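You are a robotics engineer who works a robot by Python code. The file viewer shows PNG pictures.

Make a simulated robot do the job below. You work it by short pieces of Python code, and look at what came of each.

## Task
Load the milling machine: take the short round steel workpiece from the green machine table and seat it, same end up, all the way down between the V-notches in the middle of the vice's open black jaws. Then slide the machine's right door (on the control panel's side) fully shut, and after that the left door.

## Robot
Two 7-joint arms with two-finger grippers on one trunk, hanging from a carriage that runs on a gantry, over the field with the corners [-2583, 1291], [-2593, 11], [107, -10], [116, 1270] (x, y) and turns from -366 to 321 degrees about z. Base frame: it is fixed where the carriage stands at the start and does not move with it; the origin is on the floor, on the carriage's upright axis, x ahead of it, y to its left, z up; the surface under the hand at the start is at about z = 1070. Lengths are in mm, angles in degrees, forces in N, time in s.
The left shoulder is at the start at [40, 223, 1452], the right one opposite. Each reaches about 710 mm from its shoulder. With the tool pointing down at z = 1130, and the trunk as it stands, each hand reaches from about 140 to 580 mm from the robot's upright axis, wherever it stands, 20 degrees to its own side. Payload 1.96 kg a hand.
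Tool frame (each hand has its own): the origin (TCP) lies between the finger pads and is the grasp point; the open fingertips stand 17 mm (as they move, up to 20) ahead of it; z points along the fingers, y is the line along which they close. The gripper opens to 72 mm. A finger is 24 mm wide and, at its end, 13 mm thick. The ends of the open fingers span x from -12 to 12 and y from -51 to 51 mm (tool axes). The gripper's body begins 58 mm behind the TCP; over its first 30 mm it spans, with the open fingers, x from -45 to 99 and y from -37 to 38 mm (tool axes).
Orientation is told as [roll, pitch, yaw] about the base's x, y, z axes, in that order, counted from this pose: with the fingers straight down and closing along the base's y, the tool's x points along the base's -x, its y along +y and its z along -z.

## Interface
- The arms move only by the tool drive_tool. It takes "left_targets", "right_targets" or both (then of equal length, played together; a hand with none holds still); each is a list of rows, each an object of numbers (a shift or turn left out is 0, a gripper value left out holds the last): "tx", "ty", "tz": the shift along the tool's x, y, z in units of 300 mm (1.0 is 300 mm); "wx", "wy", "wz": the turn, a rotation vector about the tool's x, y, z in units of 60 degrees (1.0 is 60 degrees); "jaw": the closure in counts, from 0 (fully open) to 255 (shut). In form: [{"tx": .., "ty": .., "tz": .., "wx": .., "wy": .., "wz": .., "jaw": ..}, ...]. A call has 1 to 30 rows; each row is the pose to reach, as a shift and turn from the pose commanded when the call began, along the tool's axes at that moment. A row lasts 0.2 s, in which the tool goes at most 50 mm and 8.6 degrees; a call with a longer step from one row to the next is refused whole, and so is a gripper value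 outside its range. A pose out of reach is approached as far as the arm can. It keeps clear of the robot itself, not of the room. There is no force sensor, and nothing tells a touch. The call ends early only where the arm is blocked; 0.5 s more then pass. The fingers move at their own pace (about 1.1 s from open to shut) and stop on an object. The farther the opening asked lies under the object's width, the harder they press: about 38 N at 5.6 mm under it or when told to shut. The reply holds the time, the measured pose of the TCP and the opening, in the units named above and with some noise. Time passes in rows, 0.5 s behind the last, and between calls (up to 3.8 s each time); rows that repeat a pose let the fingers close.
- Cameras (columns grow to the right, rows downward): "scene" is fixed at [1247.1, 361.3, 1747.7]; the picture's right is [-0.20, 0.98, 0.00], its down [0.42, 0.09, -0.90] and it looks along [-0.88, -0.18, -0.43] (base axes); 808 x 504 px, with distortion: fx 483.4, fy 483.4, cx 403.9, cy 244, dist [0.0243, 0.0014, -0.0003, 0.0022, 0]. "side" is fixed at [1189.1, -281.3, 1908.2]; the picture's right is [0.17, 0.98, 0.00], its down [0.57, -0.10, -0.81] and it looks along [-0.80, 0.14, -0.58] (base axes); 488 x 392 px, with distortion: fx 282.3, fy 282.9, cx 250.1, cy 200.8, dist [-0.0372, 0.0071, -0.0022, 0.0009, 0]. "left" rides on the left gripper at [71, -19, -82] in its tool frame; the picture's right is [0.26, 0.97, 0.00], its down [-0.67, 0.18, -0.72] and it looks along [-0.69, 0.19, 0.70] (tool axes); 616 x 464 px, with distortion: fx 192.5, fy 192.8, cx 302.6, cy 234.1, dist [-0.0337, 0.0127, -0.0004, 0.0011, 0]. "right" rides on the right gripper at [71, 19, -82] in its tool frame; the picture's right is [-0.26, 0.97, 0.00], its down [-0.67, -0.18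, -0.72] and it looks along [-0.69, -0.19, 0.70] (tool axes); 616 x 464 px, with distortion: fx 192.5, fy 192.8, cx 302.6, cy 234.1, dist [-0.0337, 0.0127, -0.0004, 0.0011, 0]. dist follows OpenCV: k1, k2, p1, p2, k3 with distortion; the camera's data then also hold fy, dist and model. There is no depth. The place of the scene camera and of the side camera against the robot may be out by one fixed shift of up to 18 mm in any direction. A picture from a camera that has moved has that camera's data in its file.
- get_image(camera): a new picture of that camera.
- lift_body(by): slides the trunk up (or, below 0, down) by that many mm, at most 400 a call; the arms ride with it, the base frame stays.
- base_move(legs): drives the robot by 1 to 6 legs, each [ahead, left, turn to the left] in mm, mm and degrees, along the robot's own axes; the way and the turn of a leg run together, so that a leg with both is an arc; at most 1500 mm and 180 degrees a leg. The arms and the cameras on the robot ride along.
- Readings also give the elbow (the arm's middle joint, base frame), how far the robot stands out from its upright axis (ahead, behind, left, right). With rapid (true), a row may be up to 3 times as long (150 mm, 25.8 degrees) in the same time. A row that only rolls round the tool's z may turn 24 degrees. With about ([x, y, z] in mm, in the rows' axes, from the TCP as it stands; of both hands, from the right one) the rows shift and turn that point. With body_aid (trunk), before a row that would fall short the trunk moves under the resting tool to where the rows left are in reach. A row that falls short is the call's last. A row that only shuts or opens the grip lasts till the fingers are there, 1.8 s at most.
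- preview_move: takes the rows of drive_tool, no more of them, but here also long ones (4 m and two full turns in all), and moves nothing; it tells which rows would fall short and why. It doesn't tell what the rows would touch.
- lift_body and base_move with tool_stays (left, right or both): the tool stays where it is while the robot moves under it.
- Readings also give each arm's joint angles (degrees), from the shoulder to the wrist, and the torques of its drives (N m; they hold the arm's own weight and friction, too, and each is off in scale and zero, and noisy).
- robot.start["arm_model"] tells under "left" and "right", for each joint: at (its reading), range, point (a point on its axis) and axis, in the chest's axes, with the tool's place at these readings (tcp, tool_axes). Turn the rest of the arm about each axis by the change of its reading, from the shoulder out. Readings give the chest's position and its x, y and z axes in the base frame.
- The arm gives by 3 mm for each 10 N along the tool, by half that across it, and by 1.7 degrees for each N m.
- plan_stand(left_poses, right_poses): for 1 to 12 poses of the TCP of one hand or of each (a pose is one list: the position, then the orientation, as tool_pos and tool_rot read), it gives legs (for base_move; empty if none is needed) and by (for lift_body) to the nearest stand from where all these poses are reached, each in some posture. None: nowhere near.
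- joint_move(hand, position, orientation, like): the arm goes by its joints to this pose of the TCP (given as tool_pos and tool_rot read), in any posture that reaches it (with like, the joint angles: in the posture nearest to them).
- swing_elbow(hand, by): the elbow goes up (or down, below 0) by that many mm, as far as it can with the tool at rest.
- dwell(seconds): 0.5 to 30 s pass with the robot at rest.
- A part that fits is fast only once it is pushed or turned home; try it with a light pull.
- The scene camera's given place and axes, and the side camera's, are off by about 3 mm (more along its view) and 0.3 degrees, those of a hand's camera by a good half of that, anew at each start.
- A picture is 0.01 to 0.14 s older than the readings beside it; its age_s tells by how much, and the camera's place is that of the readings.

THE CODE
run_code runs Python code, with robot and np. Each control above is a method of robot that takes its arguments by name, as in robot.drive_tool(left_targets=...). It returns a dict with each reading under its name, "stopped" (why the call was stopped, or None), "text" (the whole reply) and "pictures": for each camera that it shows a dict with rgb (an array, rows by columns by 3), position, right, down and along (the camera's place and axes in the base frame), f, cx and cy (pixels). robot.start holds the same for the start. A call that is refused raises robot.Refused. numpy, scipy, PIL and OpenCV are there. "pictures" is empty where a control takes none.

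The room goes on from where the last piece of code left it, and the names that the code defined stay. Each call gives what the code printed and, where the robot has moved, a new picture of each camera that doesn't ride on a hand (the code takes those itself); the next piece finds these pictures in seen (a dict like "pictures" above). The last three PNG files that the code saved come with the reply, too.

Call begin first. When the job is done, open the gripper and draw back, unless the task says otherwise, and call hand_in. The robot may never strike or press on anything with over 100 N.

Request:
begin()

```text
The code runs in /workdir/runs/start0.
t: 0.0
left_tool_pos: [382.7, 300.6, 1428.7]
left_tool_rot: [0.0, 0.1, 0.0]
left_width: 72.2
left_joint angles: [159.5, -8.0, -31.4, 99.1, -38.1, -61.6, 6.8]
left_joint torques: [10.29, -0.97, -0.73, -5.26, 0.1, 0.02, 0.07]
left_elbow: [153.9, 201.9, 1685.8]
right_tool_pos: [326.6, -362.2, 1401.7]
right_tool_rot: [0.0, 0.0, 0.0]
right_width: 71.8
right_joint angles: [150.8, -14.0, -57.8, 109.5, -55.7, -50.5, -4.1]
right_joint torques: [7.19, -1.96, -2.74, -4.56, -0.03, 0.03, 0.05]
right_elbow: [177.8, -181.4, 1671.5]
trunk travel left (down, up): [-775.0, 65.0]
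robot x, y, heading: [-0.7, 2.4, 0.2]
stands out: [427.0, 94.0, 352.0, 413.0]
chest position: [-0.6, -0.4, 1451.1]
chest axes: [[1.0, 0.0, 0.0], [0.0, 1.0, 0.0], [0.0, 0.0, 1.0]]
at 0 s; pictures: scene, side
```

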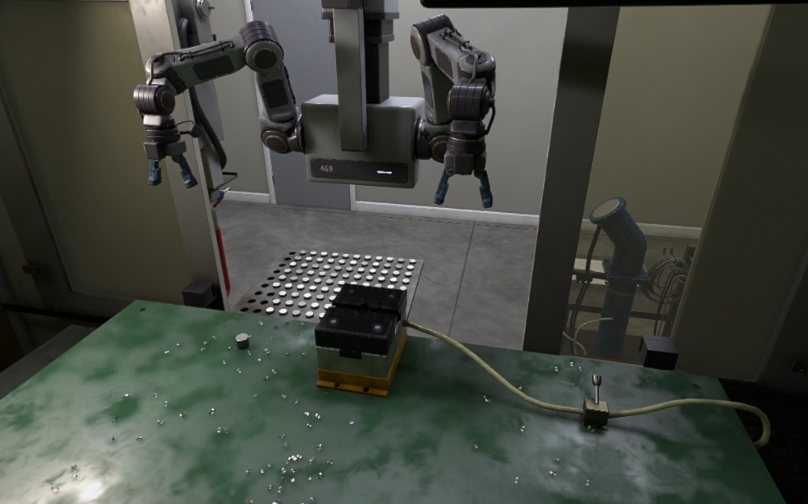

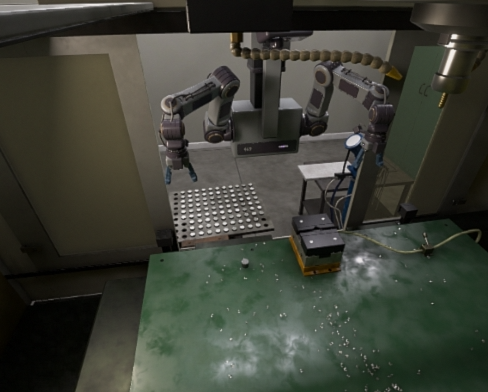

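```python
import numpy as np, cv2
from PIL import Image
print(robot.start.keys())
print({k:v for k,v in robot.start.items() if k not in('pictures','text')})
for c,p in robot.start['pictures'].items(): print(c,{k:v for k,v in p.items() if k!='rgb'})
L=robot.get_image(camera='left'); R=robot.get_image(camera='right')
print(L.keys()); print({k:v for k,v in L['pictures']['left'].items() if k!='rgb'})
def save(im,n,s=1):
    im=np.asarray(im).astype(np.uint8)
    if s!=1: im=cv2.resize(im,None,fx=s,fy=s,interpolation=cv2.INTER_CUBIC)
    Image.fromarray(im).save(n)
save(L['pictures']['left']['rgb'],'l.png',2); save(R['pictures']['right']['rgb'],'r.png',2)
save(robot.start['pictures']['scene']['rgb'],'s.png',2)
```

```text
dict_keys(['stopped', 'text', 't', 'left_tool_pos', 'left_tool_rot', 'left_width', 'left_joint angles', 'left_joint torques', 'left_elbow', 'right_tool_pos', 'right_tool_rot', 'right_width', 'right_joint angles', 'right_joint torques', 'right_elbow', 'trunk travel left (down, up)', 'robot x, y, heading', 'stands out', 'chest position', 'chest axes', 'pictures', 'arm_model'])
{'stopped': None, 't': 0.0, 'left_tool_pos': [382.7, 300.6, 1428.7], 'left_tool_rot': [0.0, 0.1, 0.0], 'left_width': 72.2, 'left_joint angles': [159.5, -8.0, -31.4, 99.1, -38.1, -61.6, 6.8], 'left_joint torques': [10.29, -0.97, -0.73, -5.26, 0.1, 0.02, 0.07], 'left_elbow': [153.9, 201.9, 1685.8], 'right_tool_pos': [326.6, -362.2, 1401.7], 'right_tool_rot': [0.0, 0.0, 0.0], 'right_width': 71.8, 'right_joint angles': [150.8, -14.0, -57.8, 109.5, -55.7, -50.5, -4.1], 'right_joint torques': [7.19, -1.96, -2.74, -4.56, -0.03, 0.03, 0.05], 'right_elbow': [177.8, -181.4, 1671.5], 'trunk travel left (down, up)': [-775.0, 65.0], 'robot x, y, heading': [-0.7, 2.4, 0.2], 'stands out': [427.0, 94.0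, 352.0, 413.0], 'chest position': [-0.6, -0.4, 1451.1], 'chest axes': [[1.0, 0.0, 0.0], [0.0, 1.0, 0.0], [0.0, 0.0, 1.0]], 'arm_model': {'left': {'at': [159.48, -8.01, -31.38, 99.05, -38.14, -61.64, 6.81], 'range': [[-66.0, 170.0], [-23.0, 147.0], [-147.0, 147.0], [2.0, 144.0], [-84.0, 84.0], [-115.0, 115.0], [-172.0, 172.0]], 'point': [[40.0, 157.9, 0.0], [40.0, 222.7, 0.0], [67.1, 211.8, 72.5], [153.4, 200.7, 235.3], [321.6, 307.4, 183.3], [382.2, 300.2, 150.3], [382.1, 300.2, 95.3]], 'axis': [[0.0, -1.0, 0.0], [-0.9365, 0.0, 0.3506], [-0.3472, 0.1394, -0.9274], [-0.4459, 0.8454, 0.294], [0.4726, -0.0566, 0.8794], [-0.1189, -0.9929, 0.0], [0.0011, -0.0001, 1.0]], 'slides': [False, False, False, False, False, False, False], 'tcp': [382.0, 300.2, -22.7], 'tool_axes': [[-1.0, 0.0003, 0.0011], [0.0003, 1.0, 0.0001], [-0.0011, 0.0001, -1.0]]}, 'right': {'at': [150.81, -14.0, -57.77, 109.47, -55.65, -50.49, -4.09], 'range': [[-66.0, 170.0], [-23.0, 147.0], [-147.0, 147.0], [2.0, 144.0], [-84.0, 84.0], [-115.0, 115.0], [-172.0, 172.0]], 'point': [[40.0, -157.9, 0.0], [40.0, -222.7, 0.0], [77.0, -203.8, 66.2], [179.0, -182.4, 218.5], [273.2, -358.0, 166.7], [326.6, -361.8, 122.5], [326.6, -361.8, 67.5]], 'axis': [[0.0, -1.0, 0.0], [0.873, 0.0, -0.4877], [0.4733, 0.242, 0.847], [0.6755, 0.5175, -0.5253], [-0.6346, 0.0454, -0.7715], [-0.0712, -0.9975, -0.0001], [-0.0001, 0.0001, -1.0]], 'slides': [False, False, False, False, False, False, False], 'tcp': [326.6, -361.8, -50.5], 'tool_axes': [[-1.0, -0.0002, 0.0001], [-0.0002, 1.0, 0.0001], [-0.0001, 0.0001, -1.0]]}}}
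scene {'position': array([1247.1,  361.3, 1747.7]), 'right': array([-0.2038,  0.979 ,  0.    ]), 'down': array([ 0.4244,  0.0883, -0.9012]), 'along': array([-0.8822, -0.1836, -0.4335]), 'f': 483.4, 'cx': 403.9, 'cy': 244.0, 'fy': 483.4, 'dist': array([ 0.0243,  0.0014, -0.0003,  0.0022,  0.    ]), 'model': 'radial', 'age_s': 0.046}
right {'position': array([ 256.6, -340.3, 1483.1]), 'right': array([2.613e-01, 9.652e-01, 5.000e-04]), 'down': array([ 0.6744, -0.183 ,  0.7153]), 'along': array([ 0.6906, -0.1866, -0.6988]), 'f': 192.5, 'cx': 302.6, 'cy': 234.1, 'fy': 192.8, 'dist': array([-0.0337,  0.0127, -0.0004,  0.0011,  0.    ]), 'model': 'radial', 'age_s': 0.038}
left {'position': array([ 310.9,  280.2, 1510.9]), 'right': array([-0.2614,  0.9653,  0.0017]), 'down': array([0.6759, 0.1818, 0.7143]), 'along': array([ 0.6891,  0.1879, -0.6999]), 'f': 192.5, 'cx': 302.6, 'cy': 234.1, 'fy': 192.8, 'dist': array([-0.0337,  0.0127, -0.0004,  0.0011,  0.    ]), 'model': 'radial', 'age_s': 0.052}
side {'position': array([1189.1, -281.3, 1908.2]), 'right': array([0.1738, 0.9848, 0.    ]), 'down': array([ 0.5719, -0.101 , -0.8141]), 'along': array([-0.8017,  0.1415, -0.5807]), 'f': 282.3, 'cx': 250.1, 'cy': 200.8, 'fy': 282.9, 'dist': array([-0.0372,  0.0071, -0.0022,  0.0009,  0.    ]), 'model': 'radial', 'age_s': 0.021}
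dict_keys(['stopped', 'text', 'taken', 'pictures'])
{'position': array([ 310.9,  280.2, 1510.9]), 'right': array([-0.2614,  0.9653,  0.0017]), 'down': array([0.6759, 0.1818, 0.7143]), 'along': array([ 0.6891,  0.1879, -0.6999]), 'f': 192.5, 'cx': 302.6, 'cy': 234.1, 'fy': 192.8, 'dist': array([-0.0337,  0.0127, -0.0004,  0.0011,  0.    ]), 'model': 'radial', 'age_s': 0.052}
at 0 s; pictures: l.png, r.png, s.png
```

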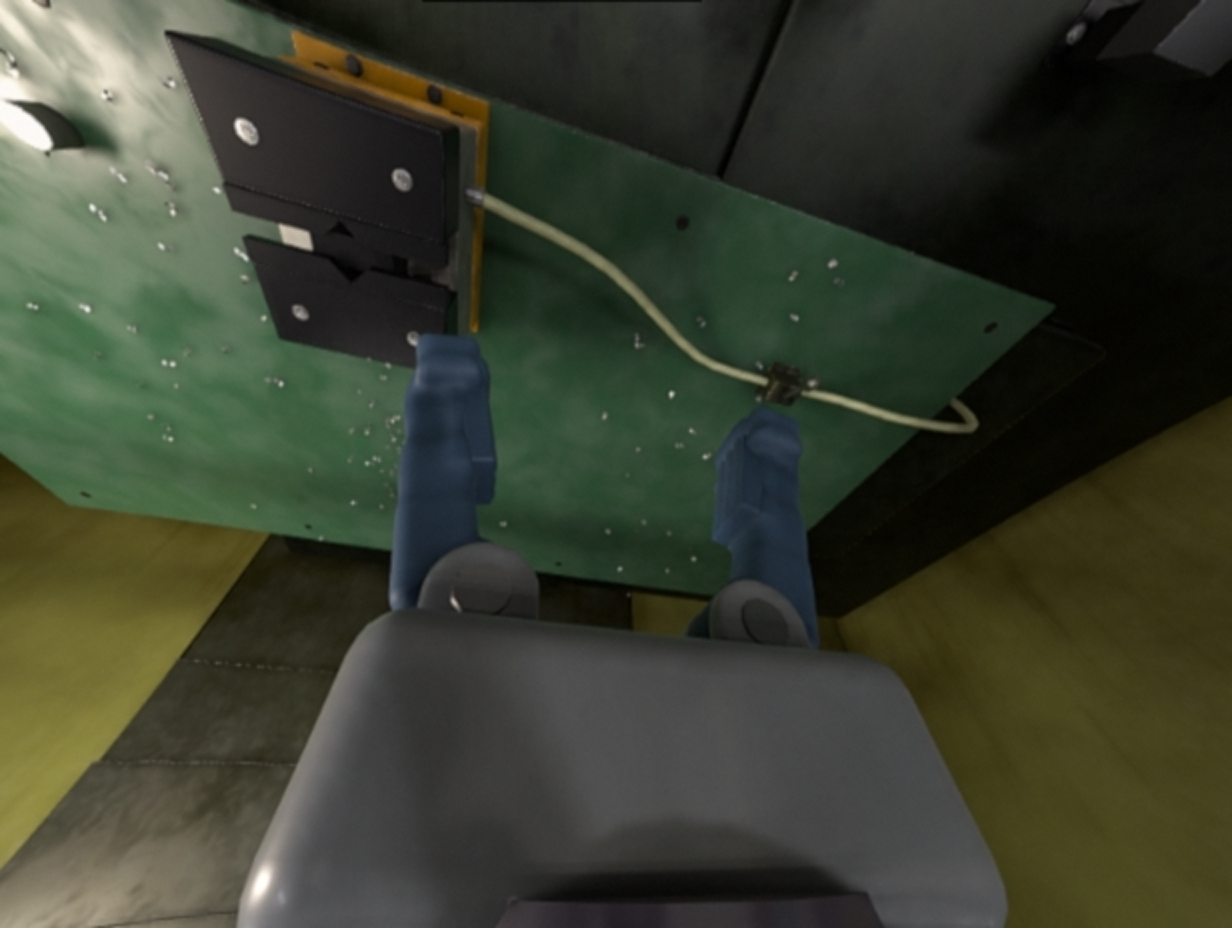

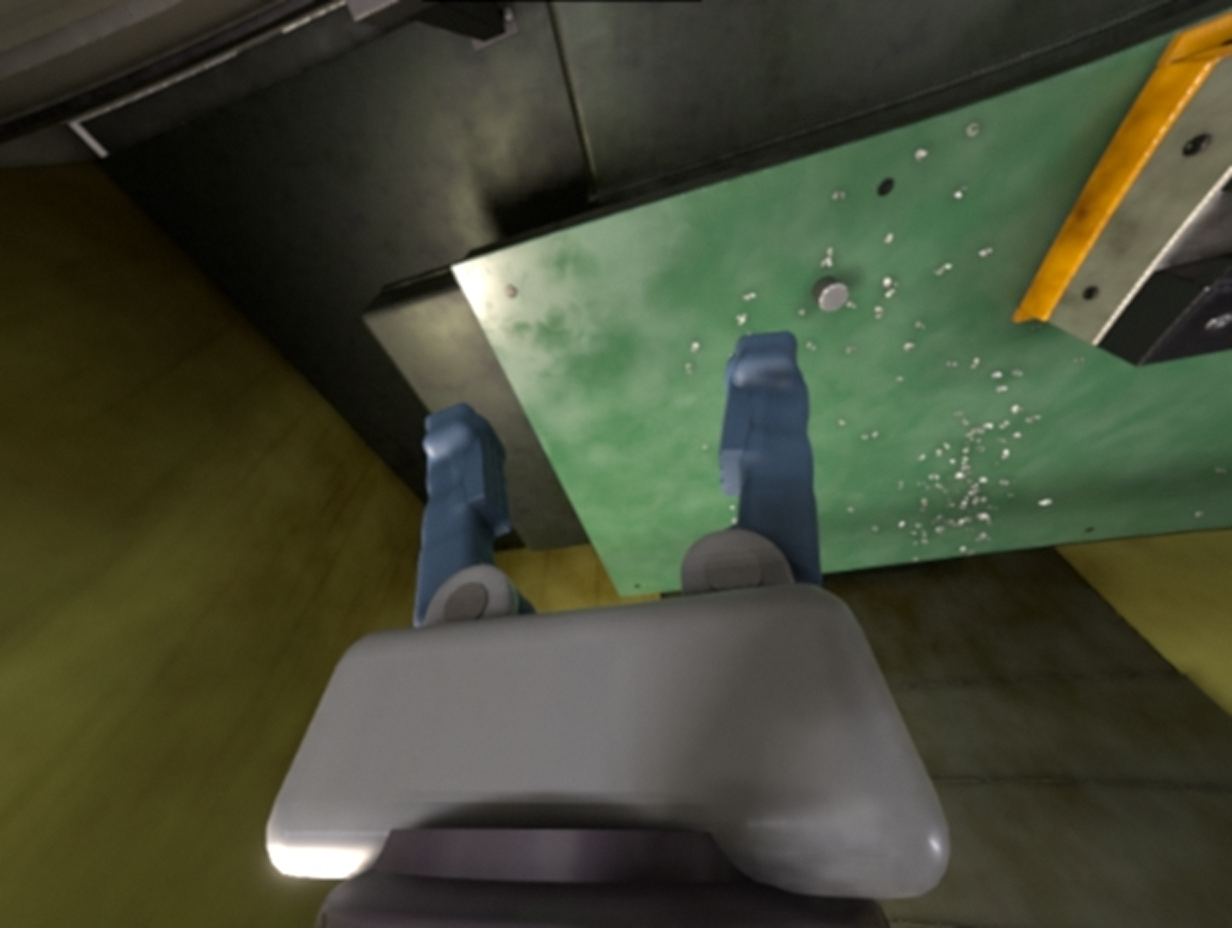

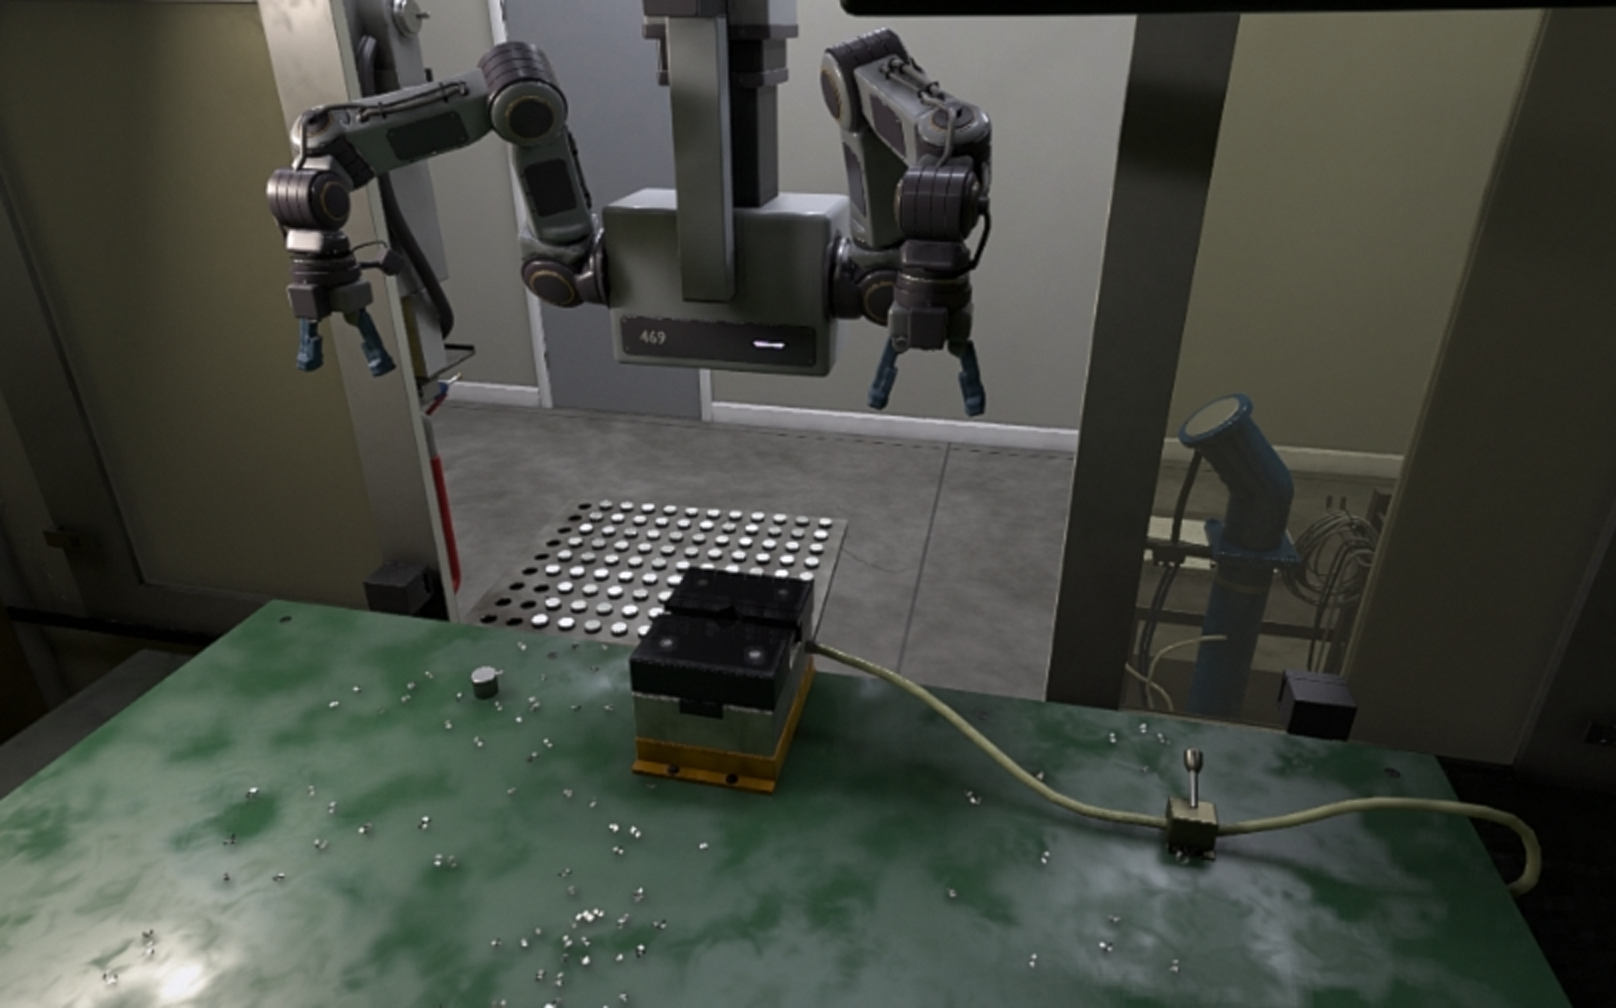

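```python
from scipy.spatial.transform import Rotation as Rot
np.set_printoptions(precision=1,suppress=True,linewidth=160)
def K(p): return np.array([[p['f'],0,p['cx']],[0,p['fy'],p['cy']],[0,0,1.]])
def CR(p):
    M=np.array([p['right'],p['down'],p['along']],float).T
    u,s,vt=np.linalg.svd(M); return u@vt
def ray(p,u,v):
    xy=cv2.undistortPointsIter(np.array([[[u,v]]],float),K(p),np.array(p['dist'],float),None,None,(cv2.TERM_CRITERIA_COUNT|cv2.TERM_CRITERIA_EPS,100,1e-9))[0,0]
    d=CR(p)@np.array([xy[0],xy[1],1]); return np.array(p['position'],float),d/np.linalg.norm(d)
def onz(p,u,v,z):
    o,d=ray(p,u,v); return o+d*(z-o[2])/d[2]
def onx(p,u,v,x):
    o,d=ray(p,u,v); return o+d*(x-o[0])/d[0]
def tri(*obs):
    A=np.zeros((3,3));b=np.zeros(3);rs=[]
    for p,u,v in obs:
        o,d=ray(p,u,v); M=np.eye(3)-np.outer(d,d); A+=M; b+=M@o; rs.append((o,M))
    X=np.linalg.solve(A,b); return X,[round(float(np.linalg.norm(M@(X-o))),1) for o,M in rs]
def proj(p,X):
    X=np.atleast_2d(np.array(X,float)); Xc=(X-np.array(p['position']))@CR(p)
    uv,_=cv2.projectPoints(Xc.reshape(-1,1,3),np.zeros(3),np.zeros(3),K(p),np.array(p['dist'],float)); return uv.reshape(-1,2)
def crop(p,x0,y0,x1,y1,s,n,gamma=1.0,grid=True,marks=None):
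    im=p['rgb'][y0:y1,x0:x1].astype(np.float32)/255
    im=(np.clip(cv2.resize(im,None,fx=s,fy=s,interpolation=cv2.INTER_CUBIC),0,1)**gamma*255).astype(np.uint8).copy()
    if grid:
        st=10 if (x1-x0)<=160 else (20 if (x1-x0)<=320 else 50)
        for x in range((x0//st+1)*st,x1,st):
            X=int((x-x0+.5)*s); cv2.line(im,(X,0),(X,8),(255,255,0),1); cv2.putText(im,str(x),(X-12,20),0,0.4,(255,255,0),1)
        for y in range((y0//st+1)*st,y1,st):
            Y=int((y-y0+.5)*s); cv2.line(im,(0,Y),(8,Y),(255,255,0),1); cv2.putText(im,str(y),(10,Y+4),0,0.4,(255,255,0),1)
    if marks is not None:
        for u,v in marks: cv2.circle(im,(int((u-x0+.5)*s),int((v-y0+.5)*s)),2,(255,0,0),-1)
    if n: Image.fromarray(im).save(n)
    return im
S0=robot.start['pictures']['scene']; D0=robot.start['pictures']['side']; L0=L['pictures']['left']; R0=R['pictures']['right']
print('wp top',tri((S0,242,337.5),(D0,245,260.5),(R0,416,147.5)))
print('wp top',tri((S0,242,337.5),(D0,245,260.5)))
print('table corner', tri((S0,136,300),(D0,150,254),(R0,226,133)))
print('table corner2', tri((S0,718,377.5),(L0,527,153)))
print('screw far left',tri((S0,377,327),(L0,207,170)), tri((S0,333,321),(L0,150,156)))
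print('screw near',tri((S0,391,296),(L0,201,90)), tri((S0,351,291),(L0,123,66)))
crop(S0,210,260,430,410,6,'a.png',0.6); crop(D0,130,0,430,290,4,'b.png',0.7); crop(L0,60,0,260,200,5,'c.png',0.6)
```

```text
wp top (array([ 458.7, -168.1, 1099.4]), [4.6, 4.7, 4.5])
wp top (array([ 453.9, -171.7, 1093.7]), [3.3, 3.3])
table corner (array([ 342.4, -531.6, 1076.1]), [2.7, 9.8, 9.7])
table corner2 (array([ 350.6,  828.2, 1070.7]), [1.6, 1.6])
screw far left (array([ 507.2,  158.1, 1201. ]), [3.8, 3.8]) (array([ 505.4,   67.9, 1200.5]), [3.2, 3.2])
screw near (array([ 390. ,  158.2, 1199.4]), [3.7, 3.7]) (array([ 389.5,   68.1, 1200. ]), [3.1, 3.1])
at 0 s; pictures: a.png, b.png, c.png
```

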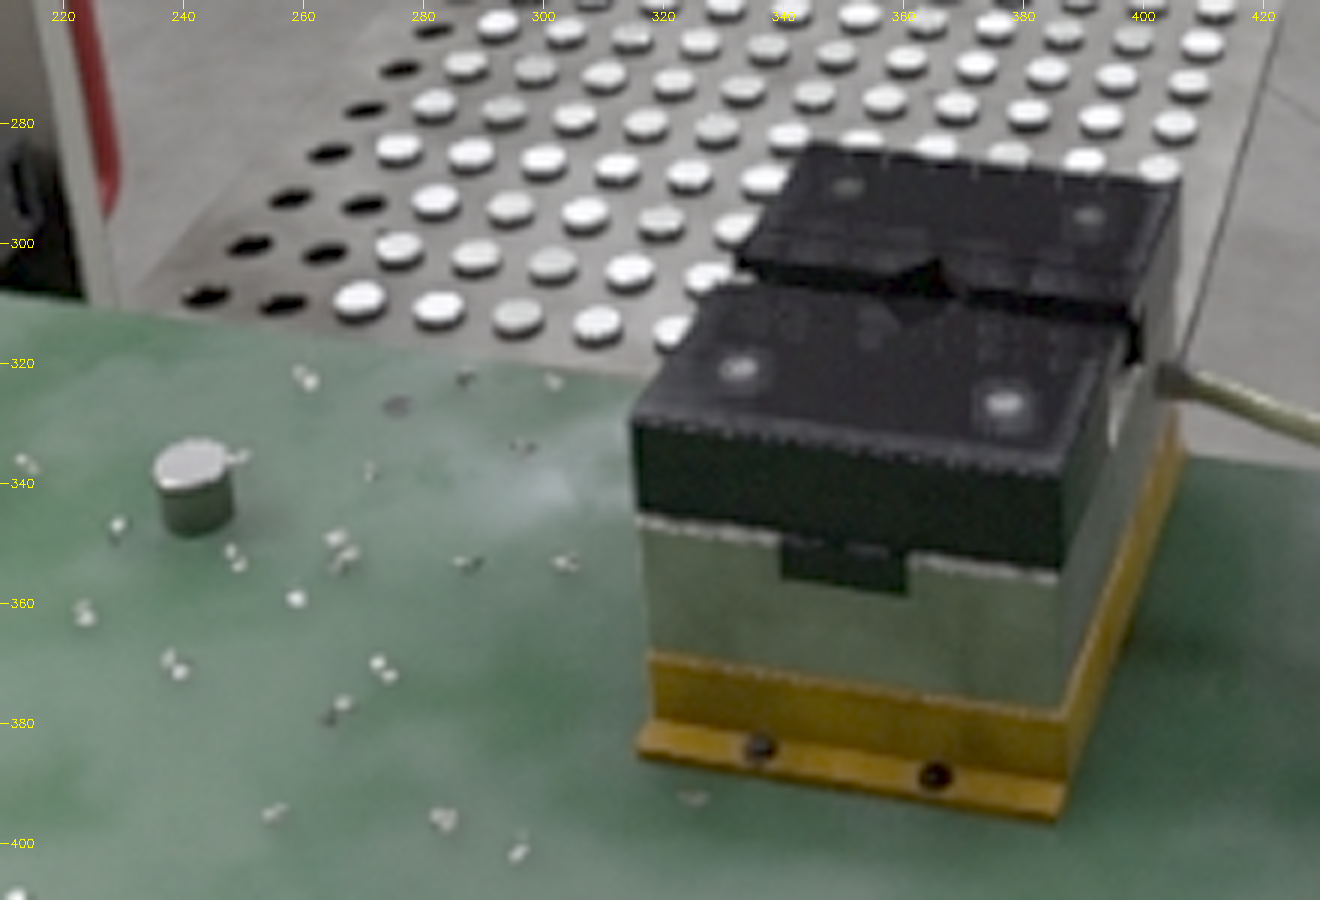

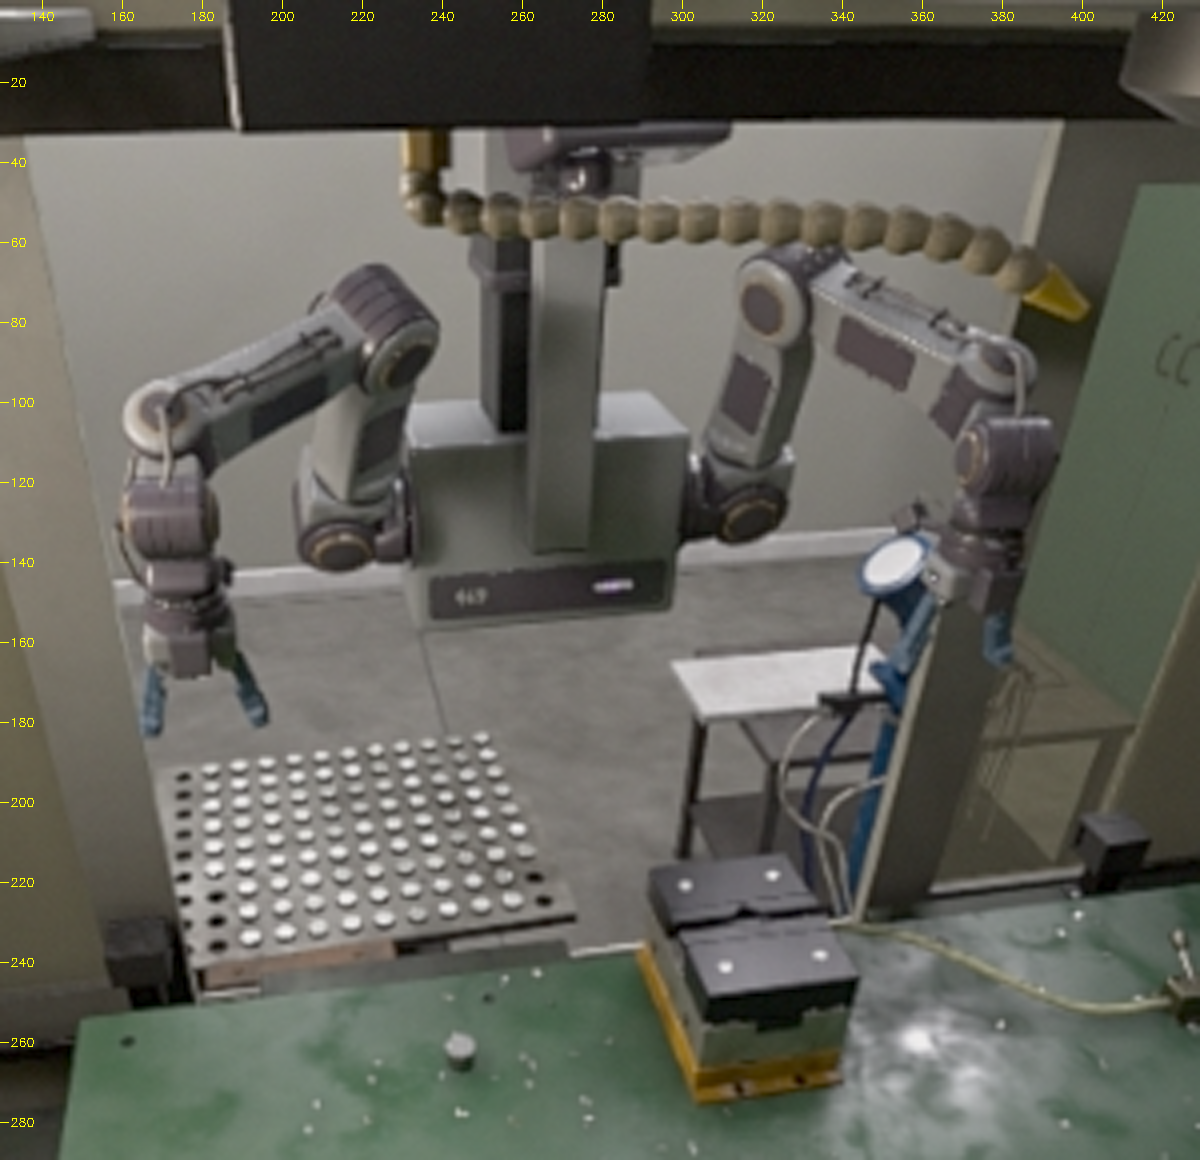

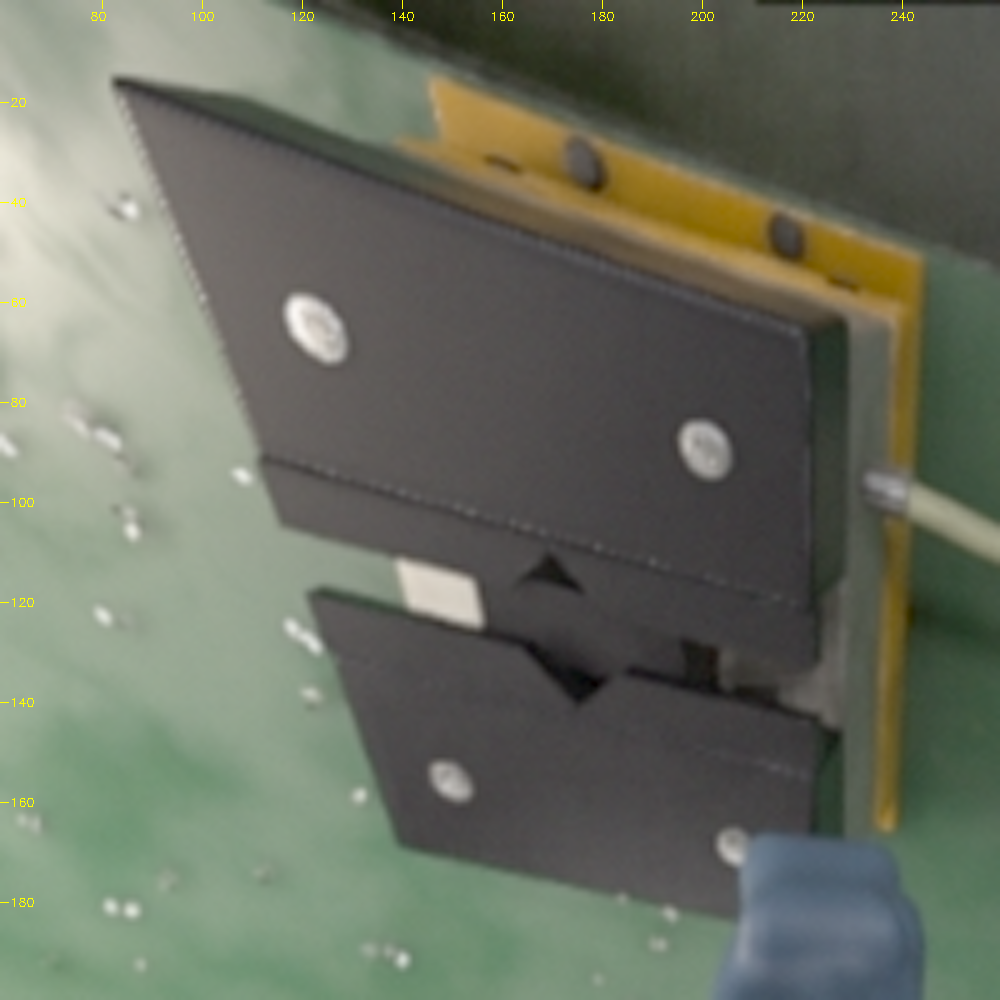

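```python
def vert(*obs):
    A=[];b=[]
    for p,u,v in obs:
        o,d=ray(p,u,v); n=np.array([-d[1],d[0]]); n/=np.linalg.norm(n); A.append(n); b.append(n@o[:2])
    return np.linalg.lstsq(np.array(A),np.array(b),rcond=None)[0]
print('right door edge',vert((S0,223,305),(D0,175,235),(D0,160,160)))
print('left door edge',vert((S0,523,349),(S0,540,215),(D0,345,228),(D0,393,30)))
print('block L',tri((S0,660,345),(D0,408,207)),'block R',tri((S0,197,287),(D0,163,233)))
print('top of opening', onx(D0,350,30,200), onx(D0,150,32,200))
print('tray',tri((S0,424,260),(D0,253,182)))
crop(S0,0,0,300,340,4,'a.png',0.6); crop(S0,500,0,808,420,3,'b.png',0.6); crop(D0,0,0,488,392,3,'c.png',0.6)
```

```text
right door edge [  85.1 -470. ]
left door edge [ 76.3 465.9]
block L (array([120.3, 796. , 976.3]), [3.3, 3.3]) block R (array([ 117.1, -521.3,  987.4]), [4.9, 4.9])
top of opening [ 200.   223.8 1832.4] [ 200.  -405.8 1835.7]
tray (array([-632.8,   62.3,  758.6]), [4.0, 4.0])
at 0 s; pictures: a.png, b.png, c.png
```

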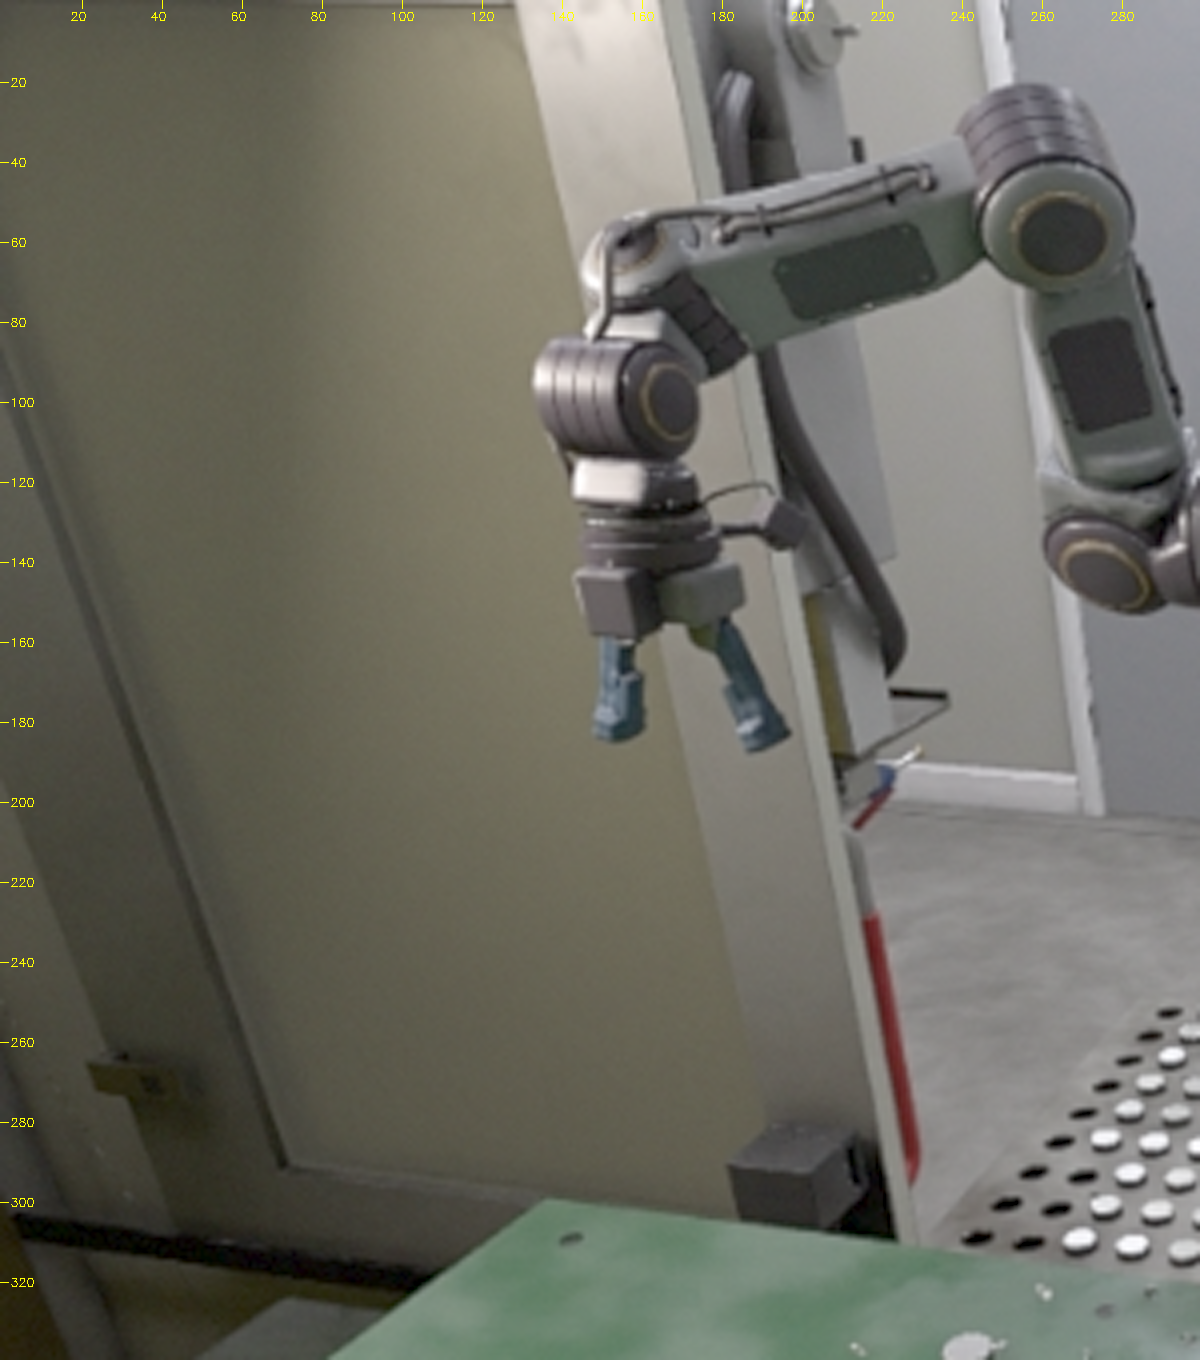

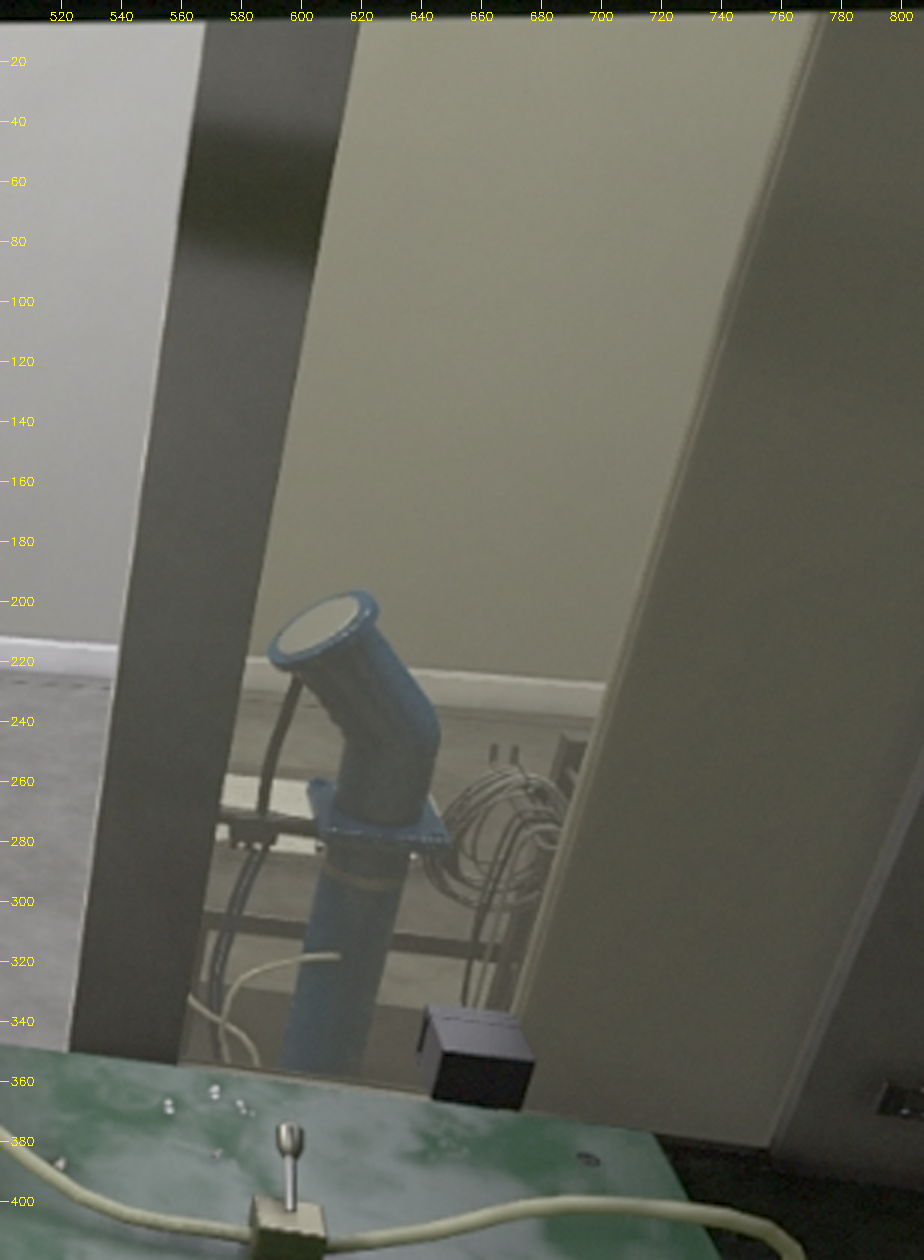

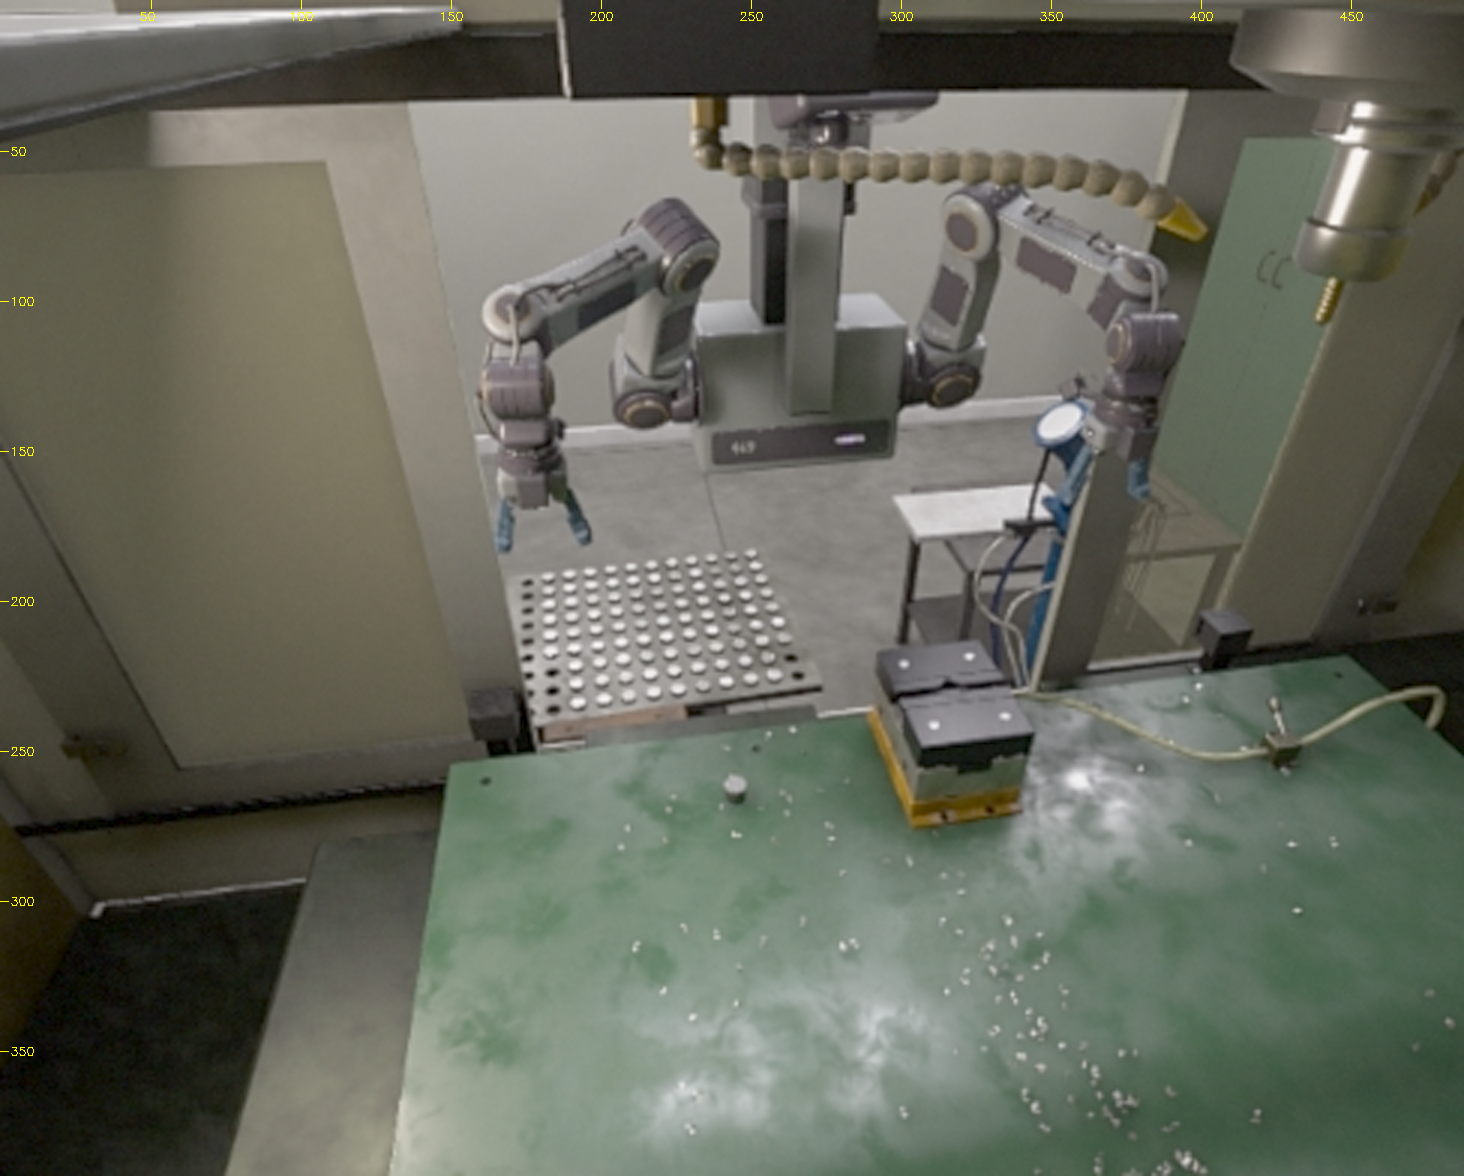

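```python
R0m=np.diag([-1.,1,-1])
def rpy2R(r): return Rot.from_euler('xyz',r,degrees=True).as_matrix()@R0m
def R2rpy(M): return Rot.from_matrix(M@R0m).as_euler('xyz',degrees=True)
ST=dict(robot.start)
def upd(r):
    global ST
    if 'left_tool_pos' in r: ST=r
    if r.get('stopped'): print('STOPPED:',r['stopped'])
    return r
def pose(h): return np.array(ST[h+'_tool_pos'],float), rpy2R(ST[h+'_tool_rot'])
def show(h=None):
    for k in ([h] if h else ['left','right']):
        print(k,ST[k+'_tool_pos'],ST[k+'_tool_rot'],'w',ST[k+'_width'],'q',ST[k+'_joint angles'],'elb',ST[k+'_elbow'],'tq',ST[k+'_joint torques'])
    print(' t',ST['t'],'base',ST['robot x, y, heading'],'chest',ST['chest position'],'out',ST['stands out'])
def rows_to(h,wps,step=25,astep=6,jaw=None):
    p0,M0=pose(h); rows=[]; pp,Mp=p0,M0
    for pos,rot in wps:
        pos=pp if pos is None else np.array(pos,float)
        M=Mp if rot is None else (rpy2R(rot) if np.ndim(rot)==1 else np.array(rot))
        rv=Rot.from_matrix(Mp.T@M).as_rotvec()
        n=int(max(1,np.ceil(np.linalg.norm(pos-pp)/step),np.ceil(np.degrees(np.linalg.norm(rv))/astep)))
        for i in range(1,n+1):
            s=i/n; P=pp+(pos-pp)*s; Mi=Mp@Rot.from_rotvec(rv*s).as_matrix()
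            t=M0.T@(P-p0)/300; w=np.degrees(Rot.from_matrix(M0.T@Mi).as_rotvec())/60
            r=dict(tx=t[0],ty=t[1],tz=t[2],wx=w[0],wy=w[1],wz=w[2]); r={k:float(v) for k,v in r.items()}
            if jaw is not None: r['jaw']=jaw
            rows.append(r)
        pp,Mp=pos,M
    return rows
def prev(h,wps,**k):
    rows=rows_to(h,wps,**k)
    if len(rows)>30: rows=[rows[int(round(i))] for i in np.linspace(0,len(rows)-1,30)]
    r=robot.preview_move(**{h+'_targets':rows}); print(r['text']); return r
def go(h,pos=None,rot=None,wps=None,**k):
    rows=rows_to(h,wps or [(pos,rot)],**k)
    assert len(rows)<=30,len(rows)
    r=upd(robot.drive_tool(**{h+'_targets':rows})); return r
def rel(h,d,**k):
    return go(h,pose(h)[0]+np.array(d,float),None,**k)
def grip(h,j,n=1):
    return upd(robot.drive_tool(**{h+'_targets':[{'jaw':j}]*n}))
def img(c): return robot.get_image(camera=c)['pictures'][c]
prev('left',[((470,135,1330),(0,20,0))])
prev('right',[((457,-169,1200),(0,0,0)),((457,-169,1100),(0,0,0))])
prev('right',[((448,-100,1300),(0,0,0)),((448,113,1300),(0,0,0)),((448,113,1220),(0,0,0))])
```

```text
every row is in reach
every row is in reach
right hand would fall short: row 19, 20, 21, 22, 23, 24, 25, 26 (row 19: joint 2 at its end (1 is at the shoulder); short by 6.0 mm and 0.0 degrees; no clear posture reaches the last pose from here; it does with the tool turned by [30.0, 0.0, 0.0] degrees about the base axes; with body_aid the robot looks for a place from which the rows are in reach)
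at 0 s; pictures: scene, side
```

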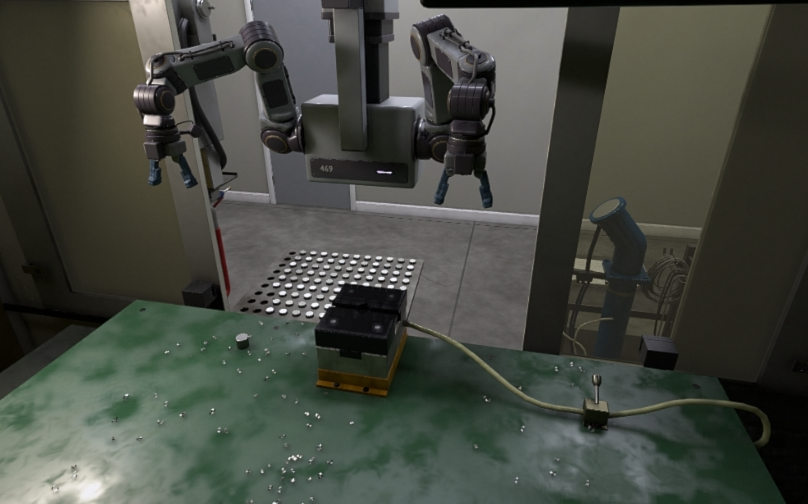

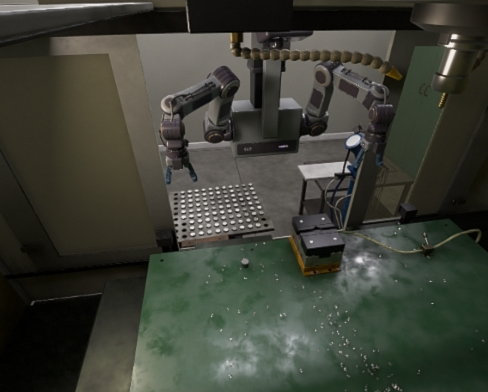

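```python
go('left',(470,135,1330),(0,20,0)); show('left'); V=[img('left')]
go('left',(480,132,1250),(0,15,0)); show('left'); V.append(img('left'))
for i,p in enumerate(V): print(p['position'],proj(p,[448,113,1200]))
crop(V[0],150,0,450,260,4,'a.png',0.6); crop(V[1],150,0,450,260,4,'b.png',0.6)
```

```text
left [469.4, 133.7, 1329.9] [0.0, 20.0, 0.0] w 72.2 q [121.7, -5.1, 5.2, 53.2, -23.9, -88.0, 31.2] elb [273.8, 199.5, 1566.3] tq [15.77, 1.5, 1.7, -5.44, 0.0, -0.32, 0.03]
 t 2.6 base [-0.7, 2.4, 0.2] chest [-0.6, -0.4, 1451.1] out [584.0, 94.0, 278.0, 413.0]
left [479.6, 133.4, 1249.1] [0.1, 15.2, 0.0] w 72.2 q [114.3, -8.9, -1.6, 55.2, -23.6, -72.7, 28.5] elb [286.4, 181.1, 1533.3] tq [16.92, 0.88, 0.76, -4.99, -0.1, -0.18, 0.05]
 t 4.0 base [-0.7, 2.4, 0.2] chest [-0.6, -0.4, 1451.1] out [579.0, 94.0, 281.0, 413.0]
[ 430.4  115.7 1431.7] [[277.7 155.6]]
[ 432.7  114.4 1346.8] [[280.5 143. ]]
at 4 s; pictures: scene, side, a.png, b.png
```

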